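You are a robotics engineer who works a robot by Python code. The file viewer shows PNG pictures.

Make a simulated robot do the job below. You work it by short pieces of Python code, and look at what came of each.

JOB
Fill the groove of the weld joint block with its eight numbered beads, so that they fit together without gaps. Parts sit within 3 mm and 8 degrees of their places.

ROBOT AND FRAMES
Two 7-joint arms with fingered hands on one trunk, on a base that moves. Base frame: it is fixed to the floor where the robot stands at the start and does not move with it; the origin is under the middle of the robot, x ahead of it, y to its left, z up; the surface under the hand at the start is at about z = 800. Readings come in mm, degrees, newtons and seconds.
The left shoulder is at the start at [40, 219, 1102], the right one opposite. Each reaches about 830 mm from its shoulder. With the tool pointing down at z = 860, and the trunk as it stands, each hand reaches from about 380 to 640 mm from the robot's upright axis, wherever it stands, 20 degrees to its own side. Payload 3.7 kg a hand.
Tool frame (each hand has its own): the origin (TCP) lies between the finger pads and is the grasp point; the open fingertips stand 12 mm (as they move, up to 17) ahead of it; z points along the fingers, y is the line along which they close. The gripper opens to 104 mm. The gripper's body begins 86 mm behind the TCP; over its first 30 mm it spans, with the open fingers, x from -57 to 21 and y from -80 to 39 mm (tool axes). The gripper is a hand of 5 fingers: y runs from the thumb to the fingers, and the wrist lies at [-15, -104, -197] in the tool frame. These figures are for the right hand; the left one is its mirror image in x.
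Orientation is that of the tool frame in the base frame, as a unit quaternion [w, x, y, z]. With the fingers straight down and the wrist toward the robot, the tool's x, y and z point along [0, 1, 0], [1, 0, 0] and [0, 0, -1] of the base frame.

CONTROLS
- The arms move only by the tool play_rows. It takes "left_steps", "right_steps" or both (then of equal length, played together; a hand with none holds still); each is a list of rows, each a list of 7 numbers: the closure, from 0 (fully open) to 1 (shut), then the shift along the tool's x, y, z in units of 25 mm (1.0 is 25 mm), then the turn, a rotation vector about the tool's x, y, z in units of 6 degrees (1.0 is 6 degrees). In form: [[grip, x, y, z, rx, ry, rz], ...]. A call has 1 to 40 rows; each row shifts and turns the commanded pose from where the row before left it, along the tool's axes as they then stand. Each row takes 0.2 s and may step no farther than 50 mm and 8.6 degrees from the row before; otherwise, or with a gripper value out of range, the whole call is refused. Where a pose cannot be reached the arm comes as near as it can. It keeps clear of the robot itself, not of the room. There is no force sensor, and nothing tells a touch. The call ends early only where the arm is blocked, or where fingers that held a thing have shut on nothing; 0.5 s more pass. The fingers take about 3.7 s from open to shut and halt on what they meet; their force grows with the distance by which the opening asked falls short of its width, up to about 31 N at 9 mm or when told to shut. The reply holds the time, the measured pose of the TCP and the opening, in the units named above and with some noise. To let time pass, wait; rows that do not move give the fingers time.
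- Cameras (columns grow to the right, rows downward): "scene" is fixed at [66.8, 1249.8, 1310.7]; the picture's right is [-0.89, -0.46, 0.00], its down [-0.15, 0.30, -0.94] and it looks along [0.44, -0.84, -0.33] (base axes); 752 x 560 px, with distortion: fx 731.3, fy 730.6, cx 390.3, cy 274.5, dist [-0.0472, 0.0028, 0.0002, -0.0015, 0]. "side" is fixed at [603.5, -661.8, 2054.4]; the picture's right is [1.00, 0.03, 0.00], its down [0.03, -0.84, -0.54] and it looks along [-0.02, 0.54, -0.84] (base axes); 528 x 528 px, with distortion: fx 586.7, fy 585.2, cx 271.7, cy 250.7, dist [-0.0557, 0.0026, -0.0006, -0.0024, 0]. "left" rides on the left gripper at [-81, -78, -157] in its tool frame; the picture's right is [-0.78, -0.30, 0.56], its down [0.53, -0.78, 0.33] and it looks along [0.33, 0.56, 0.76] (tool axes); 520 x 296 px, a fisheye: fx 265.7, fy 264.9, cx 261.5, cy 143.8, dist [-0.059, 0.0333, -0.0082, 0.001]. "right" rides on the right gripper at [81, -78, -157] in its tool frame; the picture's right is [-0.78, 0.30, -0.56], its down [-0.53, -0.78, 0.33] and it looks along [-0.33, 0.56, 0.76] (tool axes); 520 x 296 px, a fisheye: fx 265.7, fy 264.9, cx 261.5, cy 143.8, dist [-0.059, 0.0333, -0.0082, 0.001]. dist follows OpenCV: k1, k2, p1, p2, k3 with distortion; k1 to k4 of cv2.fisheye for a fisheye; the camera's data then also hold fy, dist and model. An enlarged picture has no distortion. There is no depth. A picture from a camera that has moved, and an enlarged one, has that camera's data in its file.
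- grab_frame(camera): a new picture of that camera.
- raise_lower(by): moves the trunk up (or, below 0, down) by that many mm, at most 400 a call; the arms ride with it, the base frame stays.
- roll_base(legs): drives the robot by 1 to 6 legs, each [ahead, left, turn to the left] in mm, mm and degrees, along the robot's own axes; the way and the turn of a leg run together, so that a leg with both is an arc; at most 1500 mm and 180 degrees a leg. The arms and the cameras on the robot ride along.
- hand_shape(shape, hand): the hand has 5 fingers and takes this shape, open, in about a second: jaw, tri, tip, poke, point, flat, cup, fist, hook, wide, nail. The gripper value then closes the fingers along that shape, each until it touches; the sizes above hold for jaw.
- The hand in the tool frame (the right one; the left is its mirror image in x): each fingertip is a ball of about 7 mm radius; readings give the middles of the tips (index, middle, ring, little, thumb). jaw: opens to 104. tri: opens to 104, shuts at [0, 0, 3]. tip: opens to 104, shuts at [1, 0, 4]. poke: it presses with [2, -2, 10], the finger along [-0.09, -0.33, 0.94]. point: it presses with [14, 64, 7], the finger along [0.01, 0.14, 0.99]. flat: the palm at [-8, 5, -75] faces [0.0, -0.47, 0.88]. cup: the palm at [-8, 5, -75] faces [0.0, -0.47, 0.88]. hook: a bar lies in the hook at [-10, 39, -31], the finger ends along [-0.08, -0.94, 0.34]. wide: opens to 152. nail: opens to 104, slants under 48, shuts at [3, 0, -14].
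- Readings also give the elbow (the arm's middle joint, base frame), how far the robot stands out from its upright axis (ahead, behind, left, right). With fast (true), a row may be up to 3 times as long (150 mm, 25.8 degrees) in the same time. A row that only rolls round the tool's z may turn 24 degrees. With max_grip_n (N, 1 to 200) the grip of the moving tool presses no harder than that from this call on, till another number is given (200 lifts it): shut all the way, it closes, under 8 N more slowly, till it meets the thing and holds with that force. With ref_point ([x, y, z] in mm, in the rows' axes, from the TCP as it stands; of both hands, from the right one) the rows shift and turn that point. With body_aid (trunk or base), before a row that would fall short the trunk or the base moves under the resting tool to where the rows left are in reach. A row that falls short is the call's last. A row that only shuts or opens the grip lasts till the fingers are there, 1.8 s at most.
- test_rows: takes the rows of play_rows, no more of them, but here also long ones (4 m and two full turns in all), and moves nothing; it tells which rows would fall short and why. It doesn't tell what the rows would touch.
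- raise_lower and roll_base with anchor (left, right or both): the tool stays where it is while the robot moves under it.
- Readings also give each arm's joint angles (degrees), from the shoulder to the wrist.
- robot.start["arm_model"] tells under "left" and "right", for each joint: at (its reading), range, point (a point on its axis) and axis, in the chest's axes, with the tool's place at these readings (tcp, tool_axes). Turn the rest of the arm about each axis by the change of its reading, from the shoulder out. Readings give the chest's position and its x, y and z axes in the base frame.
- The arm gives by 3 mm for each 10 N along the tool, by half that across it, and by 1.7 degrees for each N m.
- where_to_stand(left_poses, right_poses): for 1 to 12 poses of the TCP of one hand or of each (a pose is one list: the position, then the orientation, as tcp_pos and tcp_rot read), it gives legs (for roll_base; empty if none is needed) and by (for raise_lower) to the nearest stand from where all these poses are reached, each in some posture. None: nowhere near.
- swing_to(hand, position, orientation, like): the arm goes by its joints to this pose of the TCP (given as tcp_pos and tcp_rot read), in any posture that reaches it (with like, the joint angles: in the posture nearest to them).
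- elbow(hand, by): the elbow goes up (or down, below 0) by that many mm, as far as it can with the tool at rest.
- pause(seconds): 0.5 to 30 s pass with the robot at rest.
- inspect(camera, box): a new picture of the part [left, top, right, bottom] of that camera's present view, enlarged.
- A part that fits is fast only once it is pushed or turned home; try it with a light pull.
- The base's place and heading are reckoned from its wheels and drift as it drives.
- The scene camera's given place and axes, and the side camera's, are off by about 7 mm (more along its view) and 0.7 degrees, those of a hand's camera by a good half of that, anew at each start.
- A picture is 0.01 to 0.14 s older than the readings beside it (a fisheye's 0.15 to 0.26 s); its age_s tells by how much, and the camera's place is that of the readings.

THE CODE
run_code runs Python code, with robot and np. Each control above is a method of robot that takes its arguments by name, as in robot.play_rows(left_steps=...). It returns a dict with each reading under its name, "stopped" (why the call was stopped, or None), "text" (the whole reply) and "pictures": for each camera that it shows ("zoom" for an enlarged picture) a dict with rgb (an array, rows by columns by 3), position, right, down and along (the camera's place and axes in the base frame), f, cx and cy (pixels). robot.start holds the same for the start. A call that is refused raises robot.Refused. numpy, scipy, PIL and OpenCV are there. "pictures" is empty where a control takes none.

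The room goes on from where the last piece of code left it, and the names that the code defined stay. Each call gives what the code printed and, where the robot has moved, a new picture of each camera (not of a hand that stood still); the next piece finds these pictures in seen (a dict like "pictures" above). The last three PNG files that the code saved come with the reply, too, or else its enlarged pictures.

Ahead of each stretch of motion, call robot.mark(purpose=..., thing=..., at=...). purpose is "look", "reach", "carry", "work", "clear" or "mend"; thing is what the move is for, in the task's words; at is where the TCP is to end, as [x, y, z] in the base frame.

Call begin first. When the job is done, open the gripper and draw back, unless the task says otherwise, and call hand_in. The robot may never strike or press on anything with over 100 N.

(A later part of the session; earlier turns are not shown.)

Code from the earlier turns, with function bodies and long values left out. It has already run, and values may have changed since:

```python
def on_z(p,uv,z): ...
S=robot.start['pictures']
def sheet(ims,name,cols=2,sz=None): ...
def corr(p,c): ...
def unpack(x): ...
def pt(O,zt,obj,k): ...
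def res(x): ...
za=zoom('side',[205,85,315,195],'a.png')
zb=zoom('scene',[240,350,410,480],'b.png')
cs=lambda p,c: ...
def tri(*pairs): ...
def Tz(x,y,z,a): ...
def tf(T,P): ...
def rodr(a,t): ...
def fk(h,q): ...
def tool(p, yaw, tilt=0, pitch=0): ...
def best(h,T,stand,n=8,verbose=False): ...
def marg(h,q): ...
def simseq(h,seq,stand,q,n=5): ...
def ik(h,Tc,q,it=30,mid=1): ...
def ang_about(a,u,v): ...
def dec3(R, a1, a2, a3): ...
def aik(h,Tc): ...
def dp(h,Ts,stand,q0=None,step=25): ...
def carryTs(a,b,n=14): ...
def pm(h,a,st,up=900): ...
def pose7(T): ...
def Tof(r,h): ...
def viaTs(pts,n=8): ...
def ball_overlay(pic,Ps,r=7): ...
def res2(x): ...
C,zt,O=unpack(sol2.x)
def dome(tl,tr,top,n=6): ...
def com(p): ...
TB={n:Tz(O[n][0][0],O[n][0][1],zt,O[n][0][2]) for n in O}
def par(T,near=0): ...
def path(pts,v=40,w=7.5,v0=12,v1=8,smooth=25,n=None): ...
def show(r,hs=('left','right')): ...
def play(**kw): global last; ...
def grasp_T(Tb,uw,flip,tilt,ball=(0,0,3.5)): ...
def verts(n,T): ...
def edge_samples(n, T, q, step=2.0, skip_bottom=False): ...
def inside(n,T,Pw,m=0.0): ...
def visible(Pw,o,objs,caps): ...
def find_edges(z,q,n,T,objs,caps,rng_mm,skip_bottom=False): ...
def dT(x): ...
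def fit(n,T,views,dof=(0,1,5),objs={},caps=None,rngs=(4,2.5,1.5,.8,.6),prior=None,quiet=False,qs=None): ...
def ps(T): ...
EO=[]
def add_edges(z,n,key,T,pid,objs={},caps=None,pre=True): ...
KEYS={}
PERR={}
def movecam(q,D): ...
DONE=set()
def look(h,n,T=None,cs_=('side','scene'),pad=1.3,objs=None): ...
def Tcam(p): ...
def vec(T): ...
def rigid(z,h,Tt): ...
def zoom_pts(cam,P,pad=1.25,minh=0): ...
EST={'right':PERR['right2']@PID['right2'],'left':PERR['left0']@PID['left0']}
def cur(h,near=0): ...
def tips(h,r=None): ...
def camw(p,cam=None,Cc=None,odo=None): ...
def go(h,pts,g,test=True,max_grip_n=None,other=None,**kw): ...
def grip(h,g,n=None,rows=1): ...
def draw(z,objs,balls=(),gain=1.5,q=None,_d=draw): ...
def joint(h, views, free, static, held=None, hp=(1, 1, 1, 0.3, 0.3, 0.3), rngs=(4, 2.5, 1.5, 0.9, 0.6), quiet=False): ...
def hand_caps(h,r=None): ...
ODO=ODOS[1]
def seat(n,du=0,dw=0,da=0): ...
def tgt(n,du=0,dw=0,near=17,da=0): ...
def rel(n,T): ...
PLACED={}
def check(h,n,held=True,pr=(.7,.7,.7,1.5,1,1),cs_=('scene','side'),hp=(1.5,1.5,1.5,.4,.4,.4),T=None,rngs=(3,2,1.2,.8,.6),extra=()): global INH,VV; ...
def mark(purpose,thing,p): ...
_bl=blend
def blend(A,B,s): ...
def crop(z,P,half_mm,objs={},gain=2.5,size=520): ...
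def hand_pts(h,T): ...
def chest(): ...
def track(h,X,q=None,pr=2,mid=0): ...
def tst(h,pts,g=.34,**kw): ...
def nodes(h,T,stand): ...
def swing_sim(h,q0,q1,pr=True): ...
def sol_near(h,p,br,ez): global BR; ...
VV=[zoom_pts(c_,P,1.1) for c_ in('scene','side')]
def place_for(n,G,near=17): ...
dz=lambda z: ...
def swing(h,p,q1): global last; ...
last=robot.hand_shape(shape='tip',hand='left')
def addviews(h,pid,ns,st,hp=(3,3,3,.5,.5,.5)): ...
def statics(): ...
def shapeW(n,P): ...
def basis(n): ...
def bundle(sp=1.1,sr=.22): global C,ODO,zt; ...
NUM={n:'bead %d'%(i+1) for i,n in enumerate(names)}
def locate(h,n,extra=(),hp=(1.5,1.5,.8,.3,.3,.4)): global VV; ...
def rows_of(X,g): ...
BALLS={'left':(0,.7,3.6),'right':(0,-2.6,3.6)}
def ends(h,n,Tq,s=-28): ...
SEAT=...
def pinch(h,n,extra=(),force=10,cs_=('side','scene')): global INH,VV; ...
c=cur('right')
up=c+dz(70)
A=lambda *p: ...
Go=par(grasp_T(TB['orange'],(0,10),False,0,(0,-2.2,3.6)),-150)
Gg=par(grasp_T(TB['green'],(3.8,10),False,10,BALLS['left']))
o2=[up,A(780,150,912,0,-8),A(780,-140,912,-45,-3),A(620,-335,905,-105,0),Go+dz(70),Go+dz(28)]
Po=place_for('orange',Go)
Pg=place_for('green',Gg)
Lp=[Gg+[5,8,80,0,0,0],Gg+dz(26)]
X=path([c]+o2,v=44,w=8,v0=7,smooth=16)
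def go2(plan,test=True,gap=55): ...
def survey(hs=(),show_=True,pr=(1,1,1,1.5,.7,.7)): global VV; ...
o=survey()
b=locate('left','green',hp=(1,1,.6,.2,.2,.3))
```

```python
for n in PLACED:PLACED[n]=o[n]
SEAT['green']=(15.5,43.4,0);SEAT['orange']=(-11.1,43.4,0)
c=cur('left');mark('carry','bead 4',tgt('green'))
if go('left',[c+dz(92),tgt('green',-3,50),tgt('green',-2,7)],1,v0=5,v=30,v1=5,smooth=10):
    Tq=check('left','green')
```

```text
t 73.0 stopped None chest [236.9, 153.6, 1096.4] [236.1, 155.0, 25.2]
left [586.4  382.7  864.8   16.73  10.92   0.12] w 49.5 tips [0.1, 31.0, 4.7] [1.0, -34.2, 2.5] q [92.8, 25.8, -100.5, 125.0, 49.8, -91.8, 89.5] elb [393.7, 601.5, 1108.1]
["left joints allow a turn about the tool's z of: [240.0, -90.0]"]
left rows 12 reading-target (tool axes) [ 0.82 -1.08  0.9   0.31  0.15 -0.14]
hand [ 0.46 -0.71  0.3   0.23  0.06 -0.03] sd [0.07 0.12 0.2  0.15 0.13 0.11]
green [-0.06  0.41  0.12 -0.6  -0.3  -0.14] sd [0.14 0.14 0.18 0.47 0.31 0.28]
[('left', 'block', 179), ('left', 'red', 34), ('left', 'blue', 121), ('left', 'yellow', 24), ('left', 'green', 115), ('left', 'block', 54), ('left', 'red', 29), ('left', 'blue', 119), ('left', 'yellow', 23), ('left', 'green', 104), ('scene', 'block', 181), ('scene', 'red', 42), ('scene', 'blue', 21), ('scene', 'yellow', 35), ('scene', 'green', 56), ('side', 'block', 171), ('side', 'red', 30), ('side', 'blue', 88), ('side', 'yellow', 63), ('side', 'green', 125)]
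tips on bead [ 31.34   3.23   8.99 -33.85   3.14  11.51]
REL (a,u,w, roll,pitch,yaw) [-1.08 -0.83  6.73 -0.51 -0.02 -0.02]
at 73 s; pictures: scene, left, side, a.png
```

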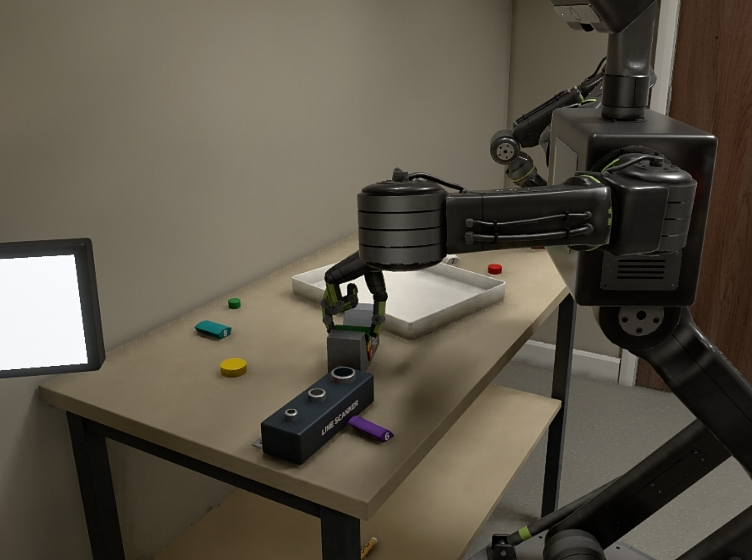

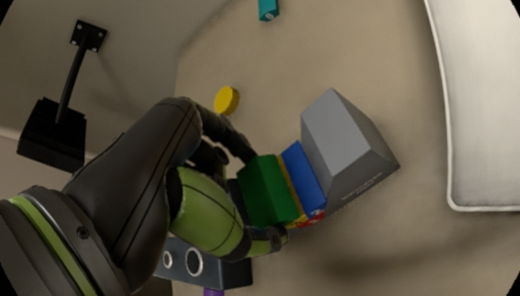

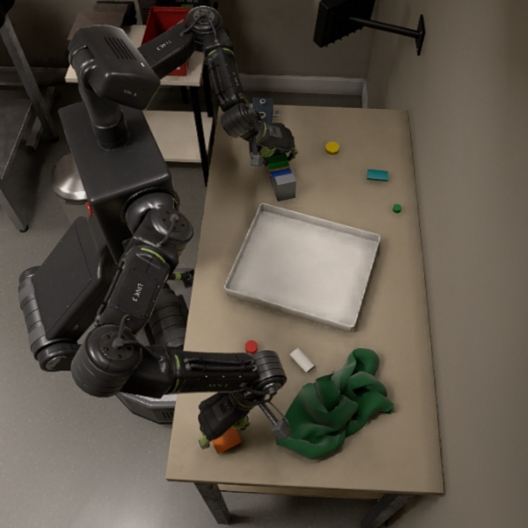

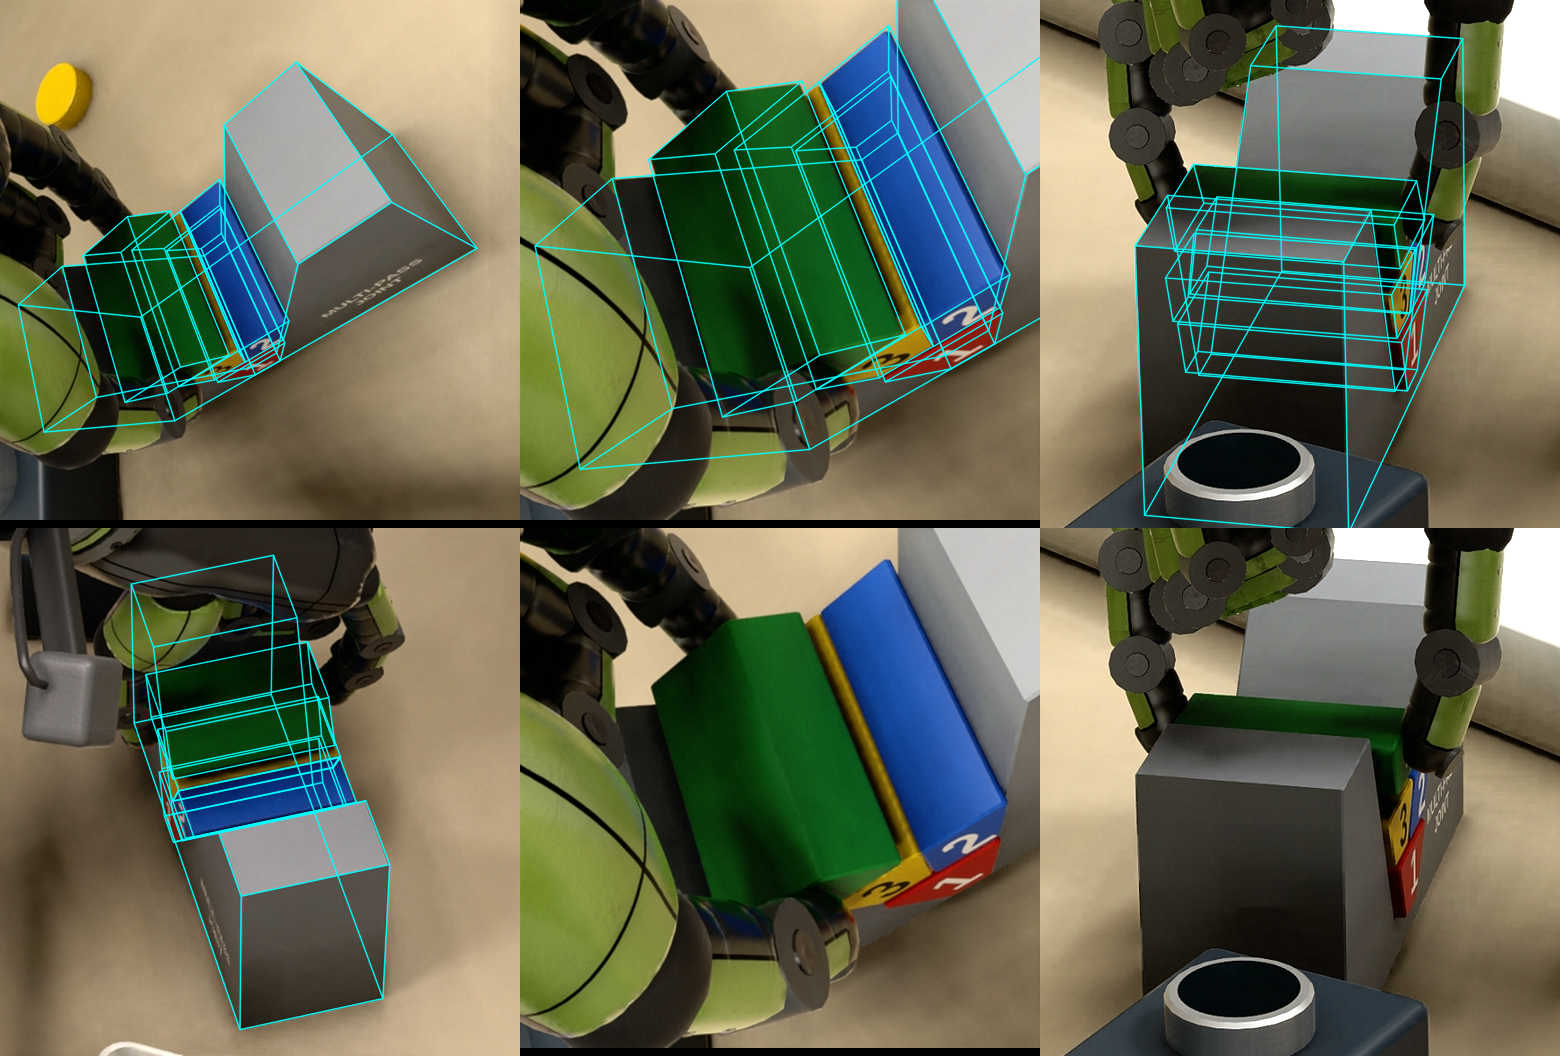

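```python
def setdown(h,n,du=0,dw=0.1,near=17,cs_=('scene','side'),extra=(),opening=.36,via=None):
    global Tq
    mark('carry',NUM[n],tgt(n,near=near))
    go(h,([tgt(n,*via,near=near)] if via else [])+[tgt(n,du,dw,near=near)],1,v=4.5,v0=4.5,v1=2.5,smooth=1)
    Tq=check(h,n,cs_=cs_,extra=extra);e=rel(n,Tq)
    if abs(e[0])<1.5 and abs(e[1])<1.3 and e[2]<1.5 and np.abs(e[3:]).max()<3:
        mark('clear',NUM[n],cur(h)+dz(60));grip(h,opening)
        Tq=check(h,n,held=False,T=Tq,pr=(1,1,1,2,1,1),cs_=cs_,extra=extra);PLACED[n]=Tq
    else:print('STILL HELD')
    ends(h,n,Tq,-28 if abs(near-17)<90 else 28)
setdown('left','green',du=.2)
```

```text
t 74.1 stopped None chest [237.0, 153.5, 1096.4] [236.1, 155.0, 25.2]
left [587.1  384.4  857.4   16.89  11.41  -0.55] w 49.5 tips [0.1, 31.0, 4.7] [1.0, -34.2, 2.5] q [92.2, 25.4, -101.4, 124.7, 48.3, -92.0, 89.7] elb [395.4, 604.6, 1104.1]
["left joints allow a turn about the tool's z of: [240.0, -90.0]"]
left rows 2 reading-target (tool axes) [ 0.45 -0.03  1.21 -0.64  0.03 -0.21]
hand [-0.05  0.75  0.31 -0.26 -0.04 -0.14] sd [0.07 0.11 0.21 0.15 0.14 0.1 ]
green [-0.15 -0.25  0.35 -0.83  0.07 -0.21] sd [0.15 0.16 0.19 0.49 0.33 0.3 ]
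[('left', 'block', 175), ('left', 'red', 34), ('left', 'blue', 122), ('left', 'yellow', 17), ('left', 'green', 76), ('left', 'block', 49), ('left', 'red', 29), ('left', 'blue', 119), ('left', 'yellow', 17), ('left', 'green', 111), ('scene', 'block', 170), ('scene', 'red', 42), ('scene', 'blue', 14), ('scene', 'yellow', 27), ('scene', 'green', 53), ('side', 'block', 168), ('side', 'red', 30), ('side', 'blue', 89), ('side', 'yellow', 56), ('side', 'green', 80)]
tips on bead [ 31.49   3.57   8.69 -33.71   3.2   11.11]
REL (a,u,w, roll,pitch,yaw) [ 0.63 -0.03  0.14 -0.86 -0.21 -0.13]
t 75.4 stopped None chest [236.9, 153.6, 1096.4] [236.1, 155.0, 25.2]
left [587.1  384.5  857.6   16.89  11.41  -0.55] w 69.9 tips [0.5, 39.4, 4.5] [-0.1, -41.8, 3.7] q [92.2, 25.4, -101.4, 124.7, 48.3, -92.0, 89.7] elb [395.4, 604.6, 1104.1]
["left joints allow a turn about the tool's z of: [240.0, -90.0]"]
hand [ 0.35 -0.05 -0.33 -0.11  0.09 -0.05] sd [0.07 0.11 0.22 0.15 0.13 0.11]
green [-0.03 -0.21 -0.42  0.09  0.39 -0.07] sd [0.09 0.12 0.09 0.58 0.27 0.3 ]
[('left', 'block', 174), ('left', 'red', 35), ('left', 'blue', 122), ('left', 'yellow', 26), ('left', 'green', 125), ('left', 'block', 45), ('left', 'red', 31), ('left', 'blue', 119), ('left', 'yellow', 26), ('left', 'green', 110), ('scene', 'block', 166), ('scene', 'red', 44), ('scene', 'blue', 22), ('scene', 'yellow', 35), ('scene', 'green', 82), ('side', 'block', 164), ('side', 'red', 31), ('side', 'blue', 89), ('side', 'yellow', 62), ('side', 'green', 140)]
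REL (a,u,w, roll,pitch,yaw) [ 0.6  -0.24 -0.28 -0.78  0.17 -0.2 ]
at 75 s; pictures: scene, left, side, a.png, b.png
```

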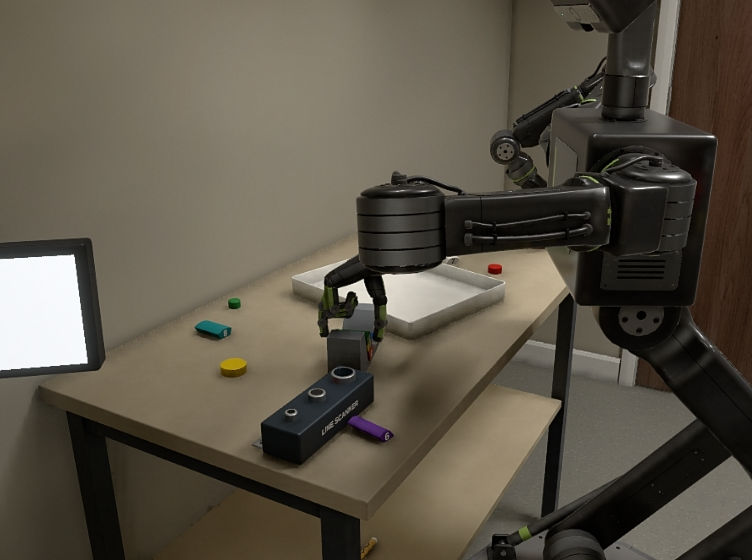

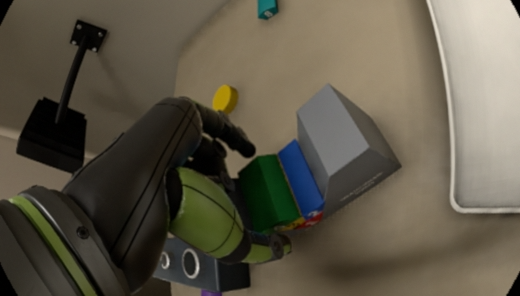

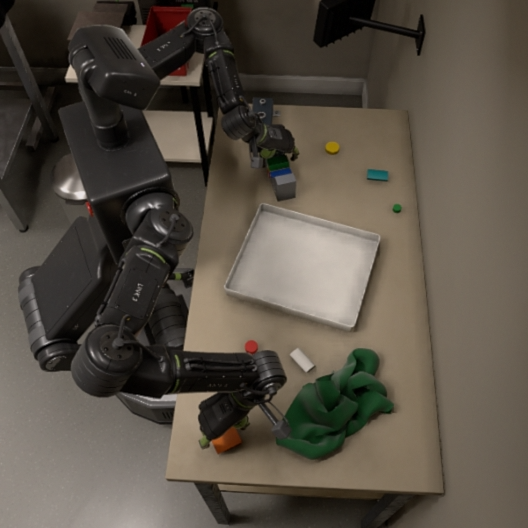

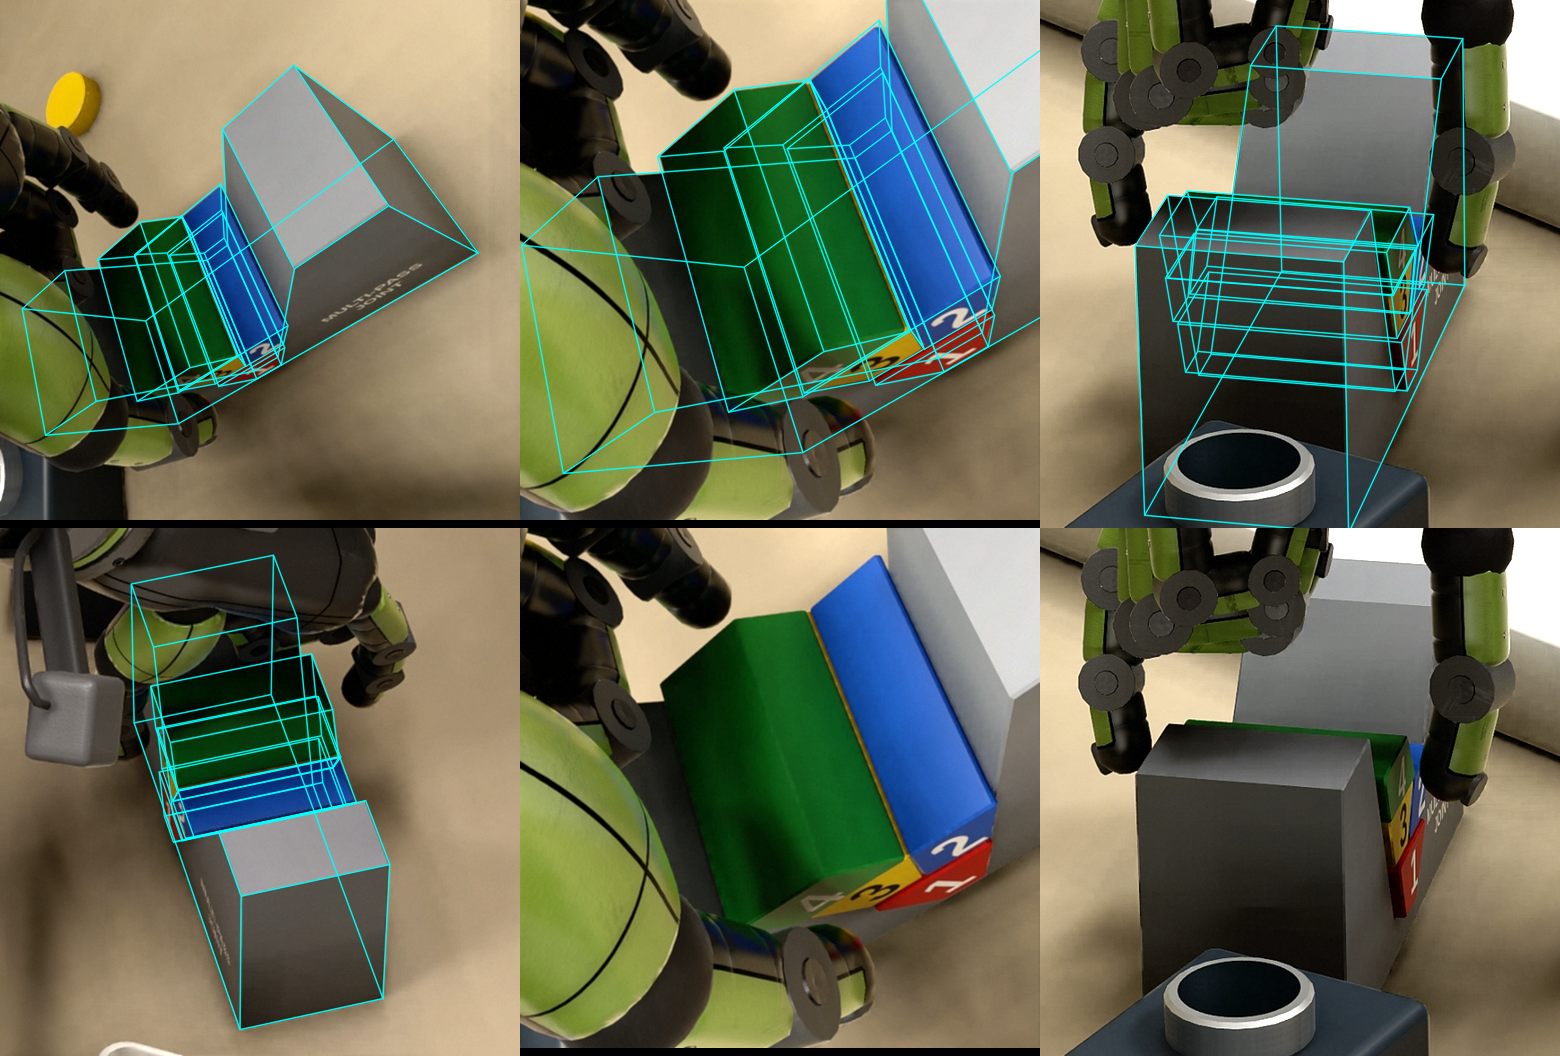

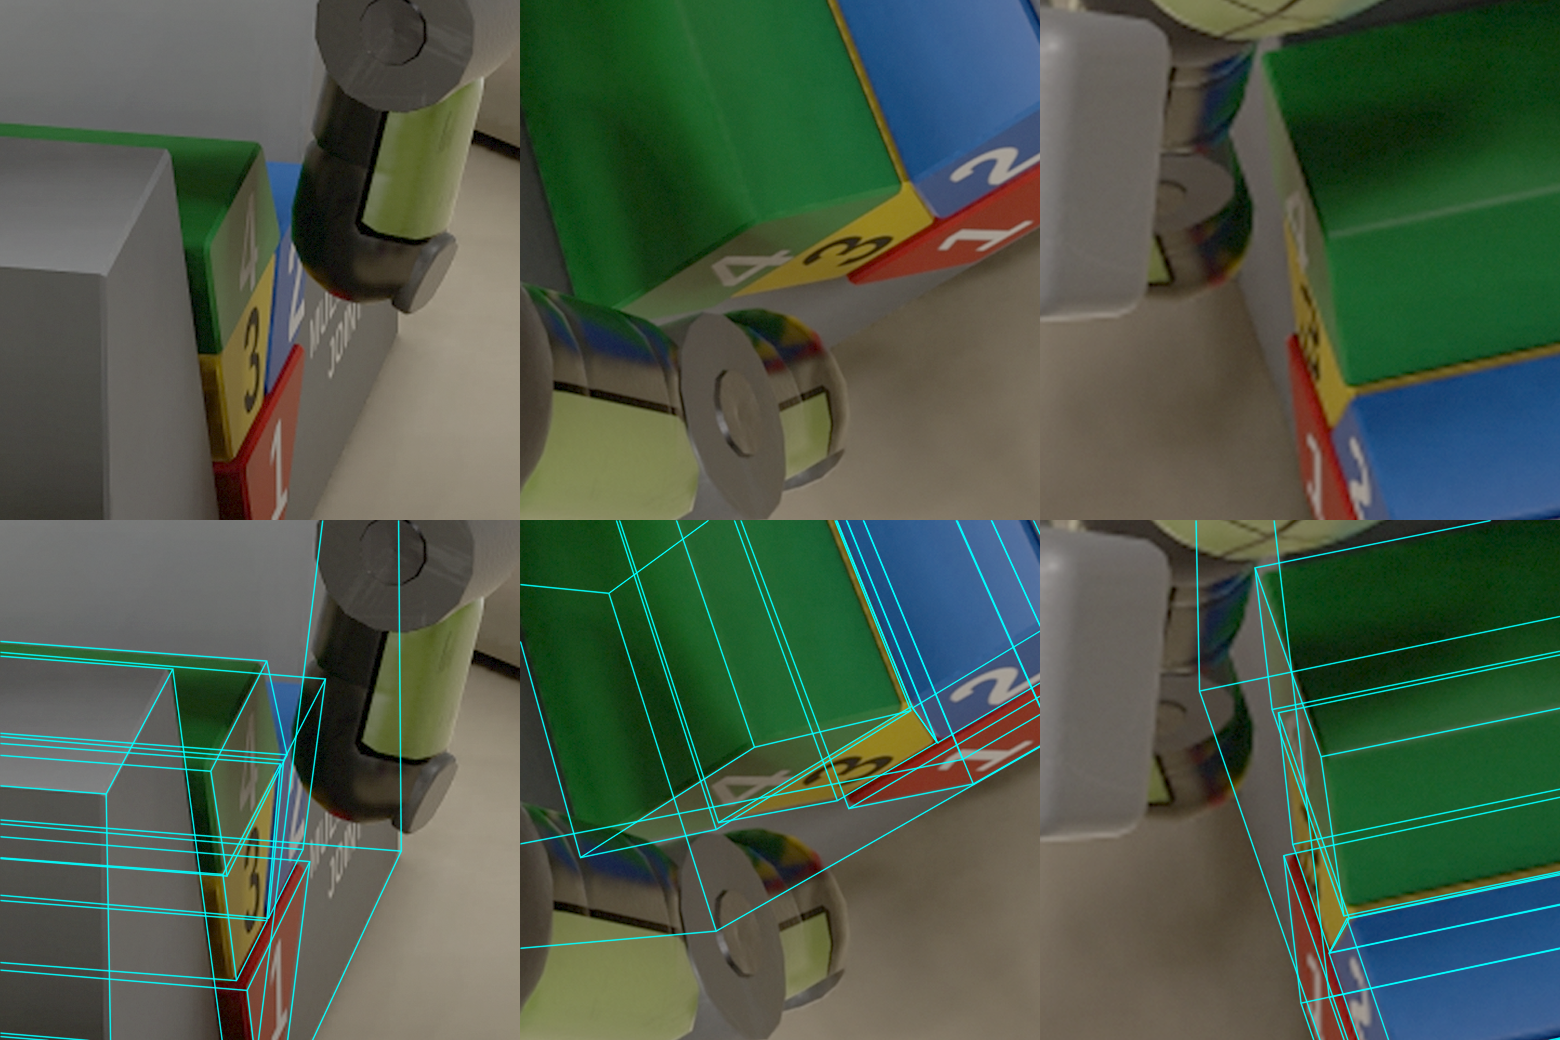

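```python
zac=cs(za,'side');zbc=cs(zb,'scene');sd=cs(S['side'],'side');sc=cs(S['scene'],'scene')
print('scanner bottom',on_z(zbc,[(272,497),(586,224)],zt),on_z(zac,[(214,322)],zt))
print('top',tri((zbc,(268,360)),(zac,(231,63)))[0],tri((zbc,(584,103)),(zac,(212,275)))[0],tri((zbc,(455,93)),(zac,(263,219)))[0],tri((zbc,(341,180)),(zac,(270,145)))[0])
o_=[o for o in EO if o['key']=='purple' and o['pid']=='left3'][0];q_=movecam(corr(o_['z'],C['left']),ODO@PERR['left3'])
print('scanner foot line',on_z(q_,[(0,73),(518,12)],zt),'table edge',on_z(sd,[(166,478),(219,103)],zt))
print(ps(TB['purple']),verts('purple',TB['purple'])[[0,1,8,9,10,17]])
def at_index(p,yaw,tilt,h='left'):
    T=tool(p,yaw,tilt);return np.r_[np.array(p)-T[:3,:3]@np.array(last[h+'_fingertips'][0]),yaw,tilt,0]
def sim_push(pts,mu=.8,c=15.5):
    x,y,_,a=ps(TB['purple'])[:4];a=np.radians(a);R=lambda a:np.array([[np.cos(a),-np.sin(a)],[np.sin(a),np.cos(a)]]);g=np.array([x,y])+R(a)@[0,4.8];mx=0
    for p0,p1 in zip(pts[:-1],pts[1:]):
        P=np.linspace(p0,p1,300)
        for p,v in zip(P[1:],np.diff(P,axis=0)):
            l=R(a).T@(p-g)
            if l[1]>13.7+7 or l[0]>29:continue
            px,py=l[0],13.7;v=R(a).T@v;v[1]=l[1]-20.7
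            M=np.array([[1+py*py/c**2,-px*py/c**2],[-px*py/c**2,1+px*px/c**2]]);f=np.linalg.solve(M,v)
            if abs(f[0])>mu*abs(f[1]):f=np.array([np.sign(f[0])*mu,-1.]);f*=v[1]/(M@f)[1]
            g=g+R(a)@f;a+=(px*f[1]-py*f[0])/c**2;mx=max(mx,(g+R(a)@[28,13.7])[0])
    return (g-R(a)@[0,4.8]).round(1),round(np.degrees(a)),round(mx,1),round(l[0],1)
for e in([474,520],[470,525],[472,515]):
    print(e,[sim_push(np.array([[479,565],e],float),mu,c_) for mu,c_ in((.3,15.5),(1,15.5),(1,27))])
S0=at_index((480,566,zt+11.5),-90,20);S1=at_index((472,518,zt+11.5),-90,20);c=cur('left')
Lp=[c+dz(55),S0+[0,0,88,8,0,0],S0+dz(30)]
print(S0,tst('left',Lp+[S0,S1],smooth=5));track('left',path([c]+Lp+[S0,S1],smooth=5),pr=3)
```

```text
scanner bottom [[501.63 639.51 801.28]
 [496.43 465.11 801.28]] [[497.41 466.82 801.28]]
top [500.81 638.59 845.25] [497.7  463.69 844.57] [526.02 496.89 856.78] [528.09 558.85 855.38]
scanner foot line [[499.65 563.34 801.28]
 [497.72 485.8  801.28]] table edge [[ 373.28 -418.9   801.28]
 [ 395.09  661.14  801.28]]
[460.84 532.9  801.28 -12.65   0.     0.  ] [[435.54 548.5  801.28]
 [431.12 528.82 801.28]
 [437.62 557.77 812.77]
 [490.38 536.19 801.28]
 [485.97 516.51 801.28]
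 [492.46 545.46 812.77]]
[474, 520] [(array([446.8, 517.8]), -65, np.float64(492.2), np.float64(9.7)), (array([448.2, 516.3]), -70, np.float64(492.2), np.float64(5.5)), (array([451. , 506.1]), -41, np.float64(492.2), np.float64(8.4))]
[470, 525] [(array([445.6, 515.7]), -56, np.float64(492.2), np.float64(5.9)), (array([445.7, 515.6]), -57, np.float64(492.2), np.float64(5.4)), (array([449.2, 508.2]), -33, np.float64(492.2), np.float64(8.2))]
[472, 515] [(array([444.4, 516.2]), -70, np.float64(492.2), np.float64(10.7)), (array([445.9, 514.2]), -76, np.float64(492.2), np.float64(5.5)), (array([448.8, 502. ]), -44, np.float64(492.2), np.float64(7.8))]
[477.99 605.4  816.84 -90.    20.     0.  ] (22, 'every row is in reach')
1 [580. 384. 874.  18.  11.  -0.] [  94.   26. -100.  125.   51.  -92.   89.] [ 382.  599. 1115.] 0.0
4 [570. 406. 913.   7.  12.  -0.] [ 98.  35. -96. 130.  55. -86.  74.] [ 340.  628. 1136.] 0.0
7 [547. 455. 911. -14.  14.  -0.] [ 99.  54. -98. 133.  58. -66.  43.] [ 245.  669. 1128.] 0.0
10 [525. 503. 909. -36.  16.  -0.] [ 100.   69. -101.  129.   77.  -49.   -1.] [ 163.  678. 1119.] 0.0
13 [503. 551. 907. -58.  18.  -0.] [  99.   77. -100.  119.  108.  -50.  -54.] [ 121.  675. 1110.] 0.0
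16 [481. 599. 905. -79.  20.  -0.] [ 96.  78. -97. 104. 127. -66. -94.] [ 117.  674. 1106.] 0.0
19 [478. 604. 820. -90.  20.   0.] [  86.   73. -101.   96.  130.  -64. -115.] [ 143.  678. 1087.] 0.0
22 [470. 557. 817. -90.  20.   0.] [  86.   74. -103.  106.  126.  -58. -107.] [ 135.  677. 1087.] 0.0
at 75 s; pictures: scene, side
```

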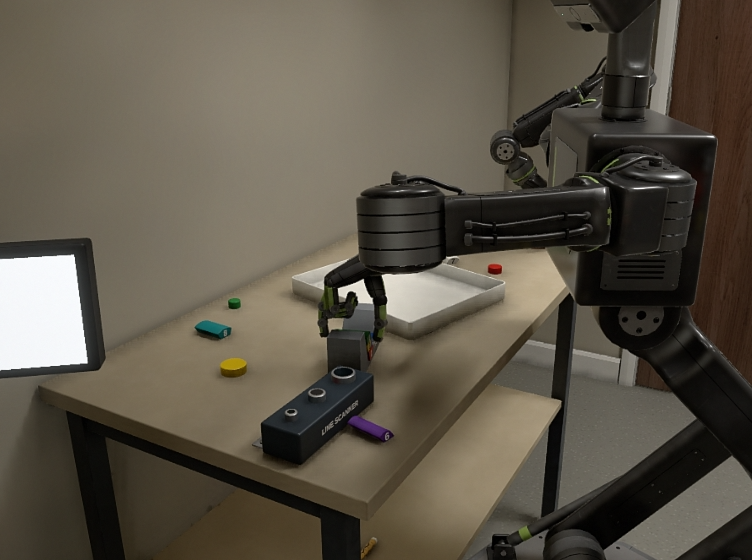

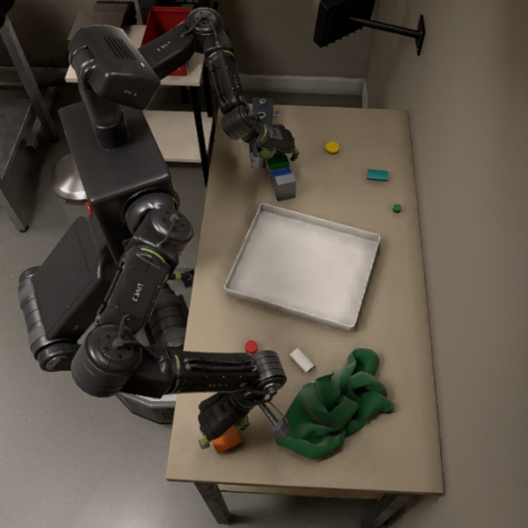

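```python
S0=at_index((482,566,zt+11.5),-90,20);S1=at_index((472,517,zt+11.5),-90,20)
mark('reach','bead 6',S0)
if go('left',[c+dz(55),S0+[0,0,88,8,0,0],S0+dz(30)],0.36,v0=7,smooth=13,v1=6):
    b=locate('left','purple',hp=(2.5,2.5,2,.4,.4,.4));print(tips('left'))
    P=np.r_[verts('purple',TB['purple']),tips('left'),[[520,600,900]]]
    sheet([draw(zoom_pts(c_,P,1.2),{},tips('left')) for c_ in('scene','side')],'b.png')
```

```text
t 79.9 stopped None chest [235.5, 154.4, 1096.3] [236.1, 155.0, 25.2]
left [491.9  606.7  844.9  -90.88  20.15  -0.31] w 70.0 tips [0.5, 39.4, 4.5] [-0.1, -41.8, 3.7] q [88.4, 72.9, -99.6, 96.7, 130.2, -67.0, -111.7] elb [151.7, 689.4, 1088.8]
["left joints allow a turn about the tool's z of: [110.0, -70.0]"]
left rows 20 reading-target (tool axes) [ 0.62  0.26  2.25 -0.37  0.13  0.2 ]
hand [ 2.18 -1.29  1.25  0.01  0.05  0.15] sd [0.46 0.76 1.14 0.29 0.27 0.17]
[('left', 'block', 31), ('left', 'purple', 110)]
tips on bead [ 15.74  38.7   40.6   -2.55 117.82  41.14]
[[484.67 567.21 841.88]
 [484.14 648.41 842.42]]
at 80 s; pictures: scene, left, side, a.png, b.png
```

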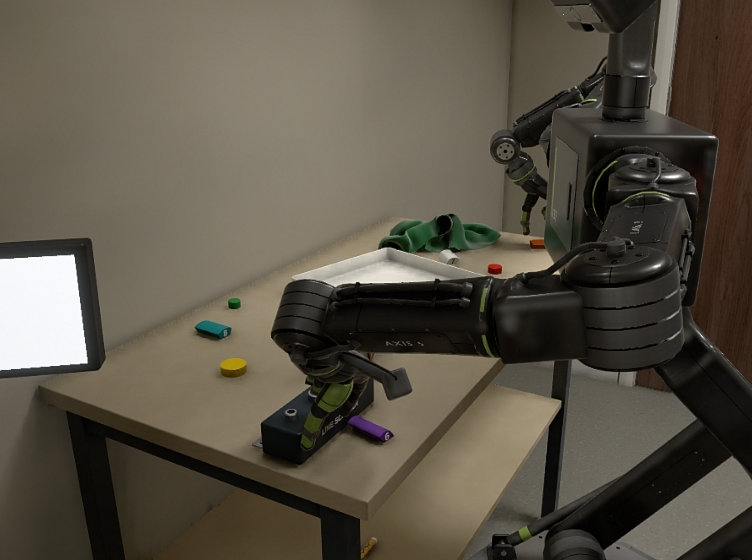

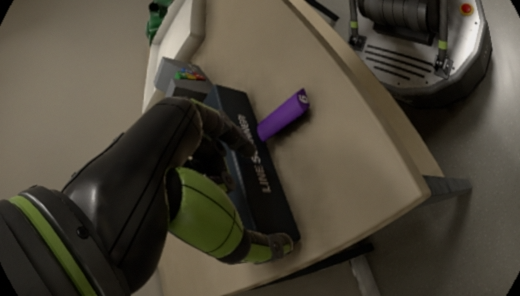

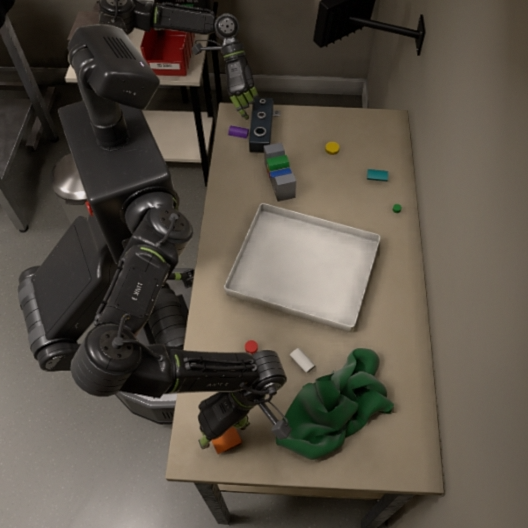

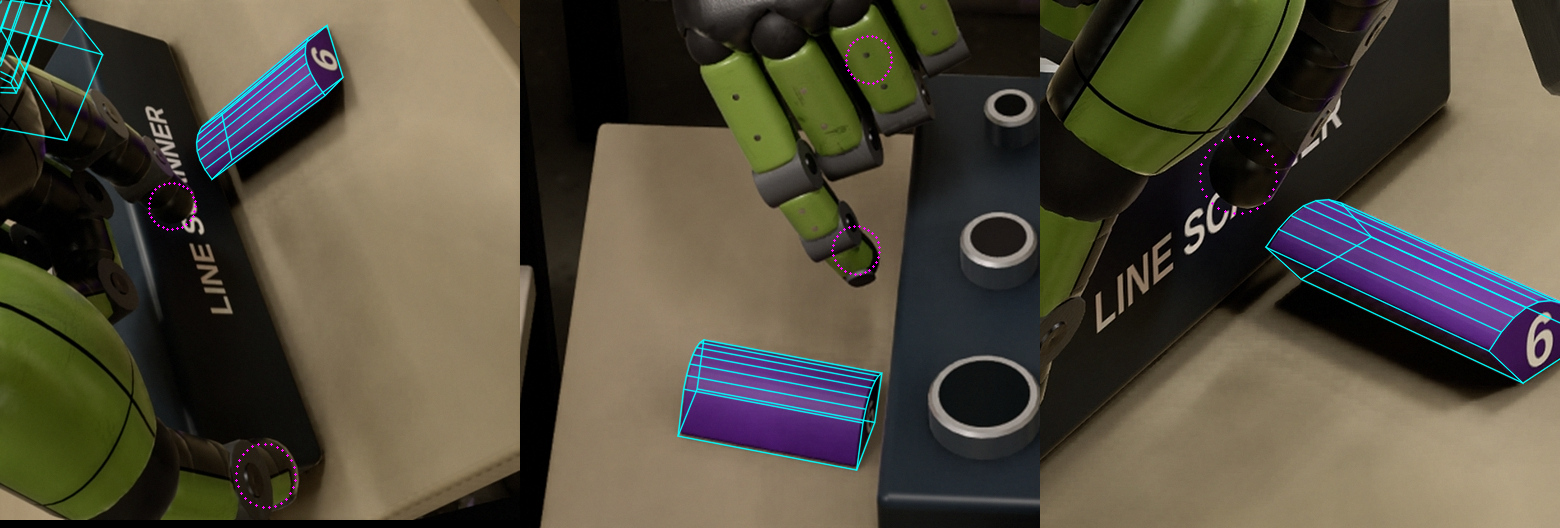

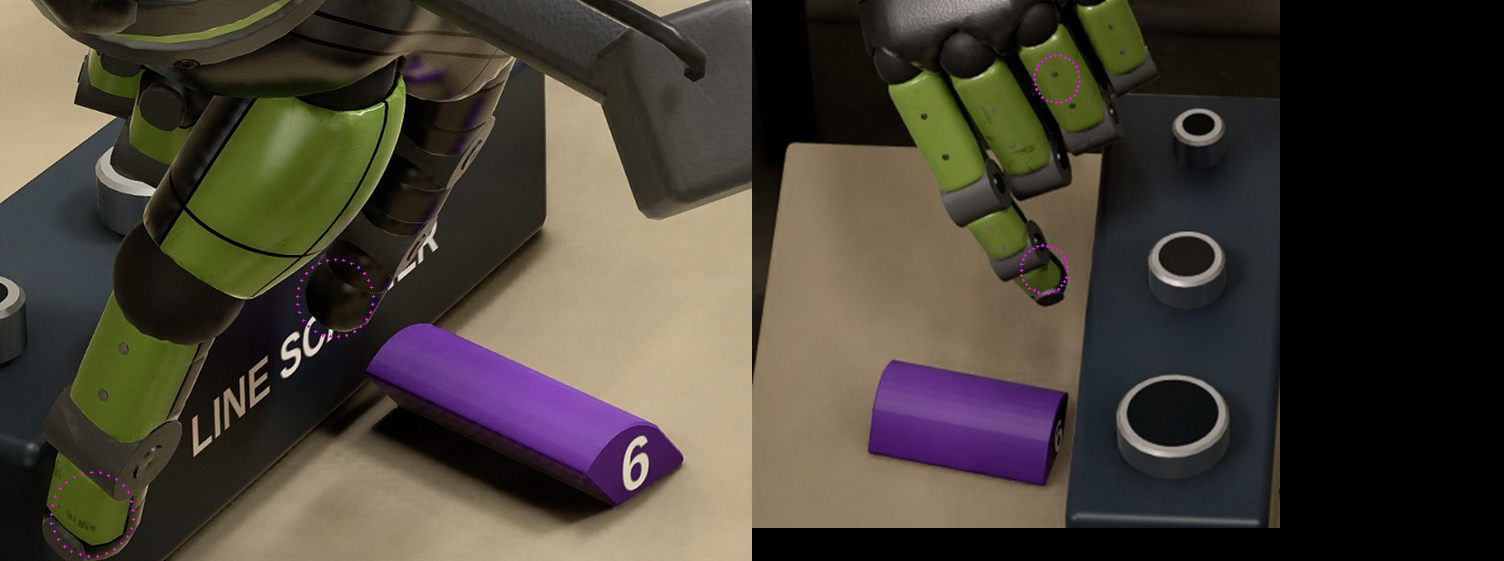

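```python
EST['left']=Tz(0,-1.5,0,0)@EST['left']
S0=at_index((481.5,566,zt+11.3),-90,20);S1=at_index((472,520,zt+11.3),-90,20)
mark('work','bead 6',S1)
go('left',[S0,S1],0.36,v=8,v0=8,v1=4,smooth=2)
P=np.array([[420,470,800],[500,470,800],[420,570,800],[500,570,830]])
V=[zoom_pts(c_,P,1.1) for c_ in('left','side','scene')]
sheet([draw(z,{},tips('left')) for z in V],'a.png')
```

```text
t 82.4 stopped None chest [235.5, 154.2, 1096.3] [236.1, 155.0, 25.2]
left [478.6  561.3  815.8  -90.76  20.15  -0.33] w 70.0 tips [0.5, 39.4, 4.5] [-0.1, -41.8, 3.7] q [84.0, 74.5, -100.2, 106.6, 125.6, -58.2, -107.2] elb [143.6, 687.7, 1083.6]
["left joints allow a turn about the tool's z of: [160.0, -60.0]"]
left rows 10 reading-target (tool axes) [-1.62 -0.19  0.27 -0.35  0.13  0.08]
at 82 s; pictures: scene, left, side, a.png
```

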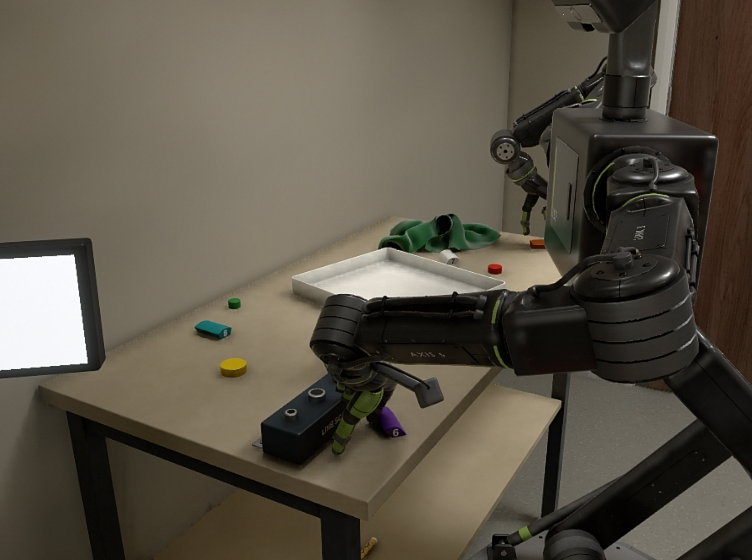

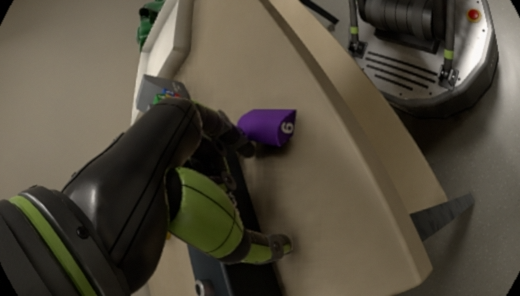

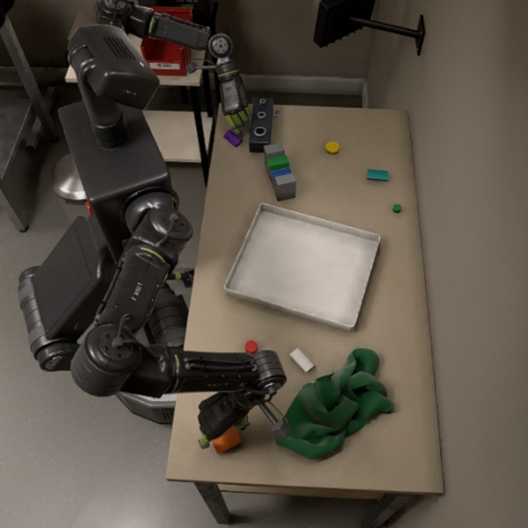

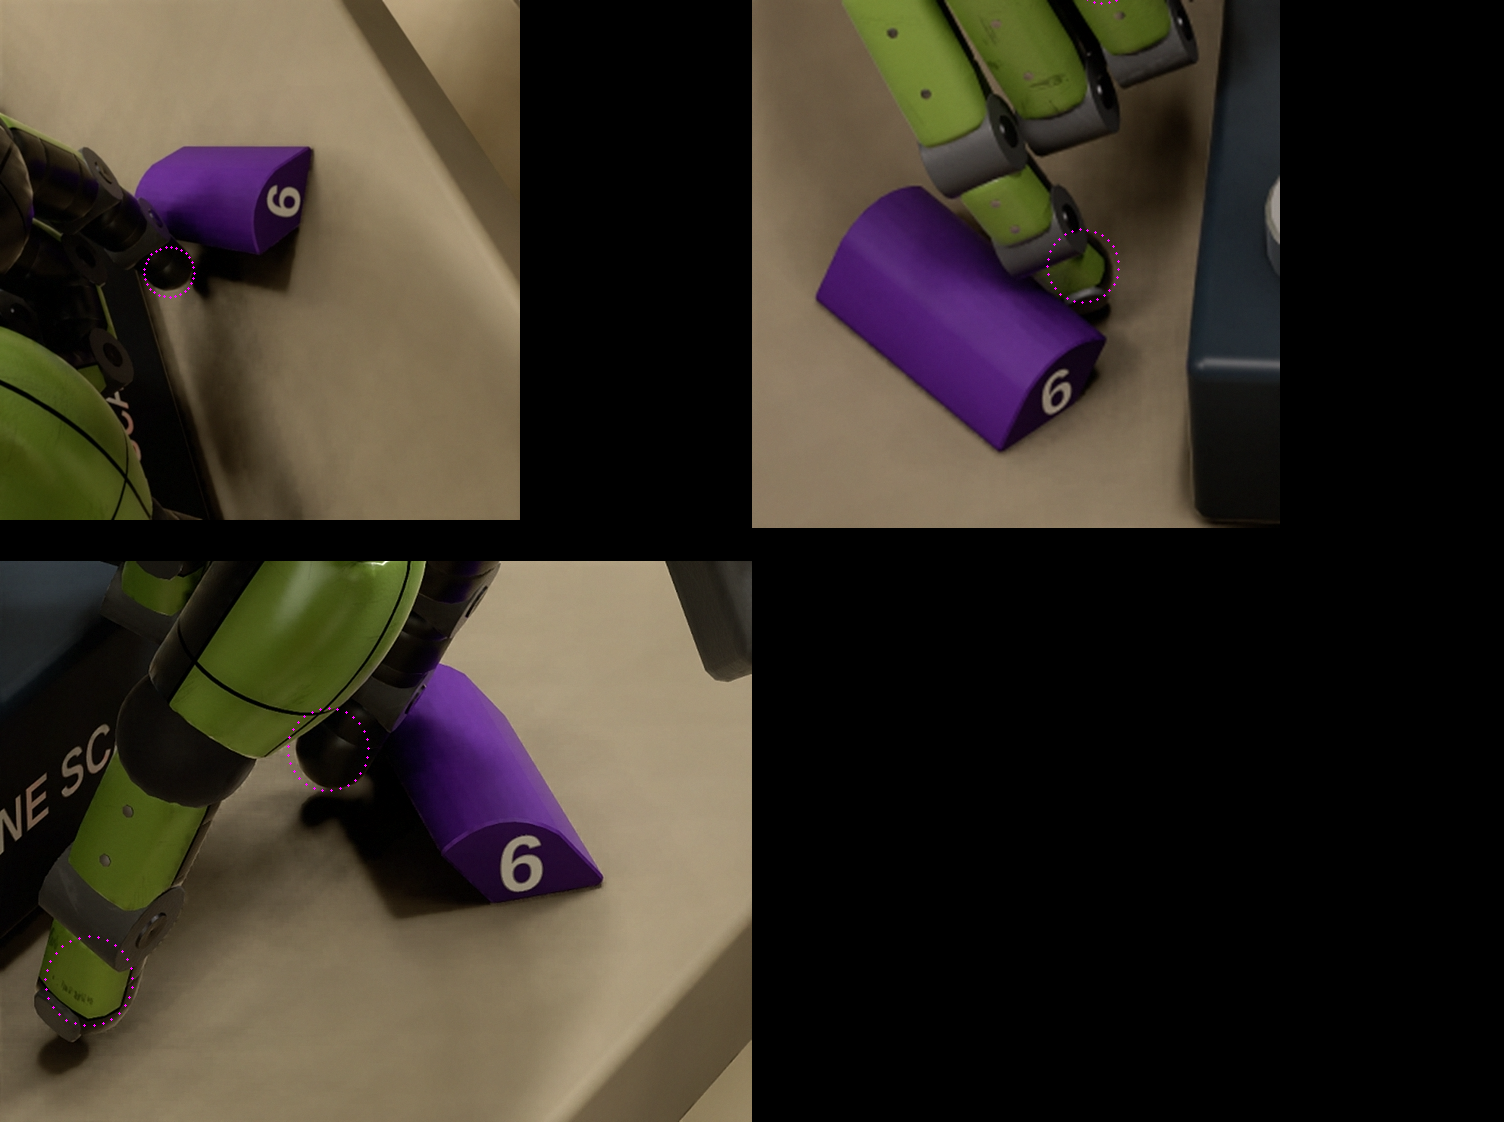

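```python
p=on_z(camw(V[1]),[(816-752,297),(1000-752,451)],zt+.5);a=np.degrees(np.arctan2(*(p[1]-p[0])[[1,0]]));m=p.mean(0);T0_=Tz(m[0],m[1],zt,a)@Tz(0,10,0,0)
T=fit('purple',T0_,V[1:],rngs=(3,2,1.2,.8,.6));print(ps(T));TB['purple']=T
KEYS['purple0']=KEYS.pop('purple')
for o_ in EO:
    if o_['key']=='purple':o_['key']='purple0'
joint('left',V[:1],{},statics(),hp=(1,1,1,.3,.3,.3))
BALLS['left']=(0,-.3,3.6);BALLS['right']=(0,-2.0,3.6)
Gp=par(grasp_T(T,(5.8,9.8),False,15,BALLS['left']));print(Gp,tf(tool(Gp[:3],*Gp[3:]),[[0,39.5,4.5],[0,50,8],[5,50,-30],[52,25,-42]]))
sheet([draw(z,{'purple':T},tips('left')) for z in V],'b.png')
def seat(n,du=0,dw=0,da=0): u,w,a=SEAT[n];return TB['block']@Tz(da,u+du,w+dw,a)
Pp=place_for('purple',Gp,-163);print(Pp)
c=cur('left');Lp=[c+[2,5,4,0,0,0],c+[1,4,28,0,0,0],Gp+dz(28)]
t=tst('left',Lp+[Gp,Gp+dz(90),Pp+dz(35),Pp],smooth=4);print(t)
mark('reach','bead 6',Gp)
if 'every' in t[1] and go('left',Lp,0.36,v=25,v0=5,v1=5,smooth=4):
    locate('left','purple')
```

```text
purple dx [ 0.01 -0.59  0.04] n [111, 93] inl 0.91 sd [0.03 0.02 0.05]
[444.92 507.24 801.28 -45.42   0.     0.  ]
hand [-0.09 -0.41  0.24 -0.16  0.07  0.28] sd [0.29 0.46 0.65 0.24 0.27 0.24]
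[('left', 'purple', 105)]
[448.6  510.44 814.56 -45.42  15.     0.  ] [[477.16 483.13 810.21]
 [485.17 476.28 806.83]
 [481.61 472.77 844.83]
 [494.18 520.26 868.59]]
[ 591.79  340.16  873.16 -163.1    15.      0.  ]
(30, 'every row is in reach')
t 85.4 stopped None chest [235.1, 153.9, 1096.3] [236.1, 155.0, 25.2]
left [455.4  514.   841.4  -45.93  14.9    0.05] w 70.0 tips [0.5, 39.4, 4.5] [-0.1, -41.8, 3.7] q [85.8, 83.9, -100.2, 135.2, 79.5, -40.8, -24.0] elb [93.1, 675.9, 1087.5]
["left joints allow a turn about the tool's z of: [220.0, -20.0]"]
left rows 10 reading-target (tool axes) [-1.07 -3.    0.88  0.11 -0.11 -0.15]
hand [ 0.56 -1.18 -0.24  0.03  0.    0.04] sd [0.28 0.25 0.51 0.28 0.29 0.26]
[('left', 'purple', 119)]
tips on bead [ 38.52   6.97  37.41 -42.68   6.23  38.08]
at 85 s; pictures: scene, left, side, b.png, a.png
```

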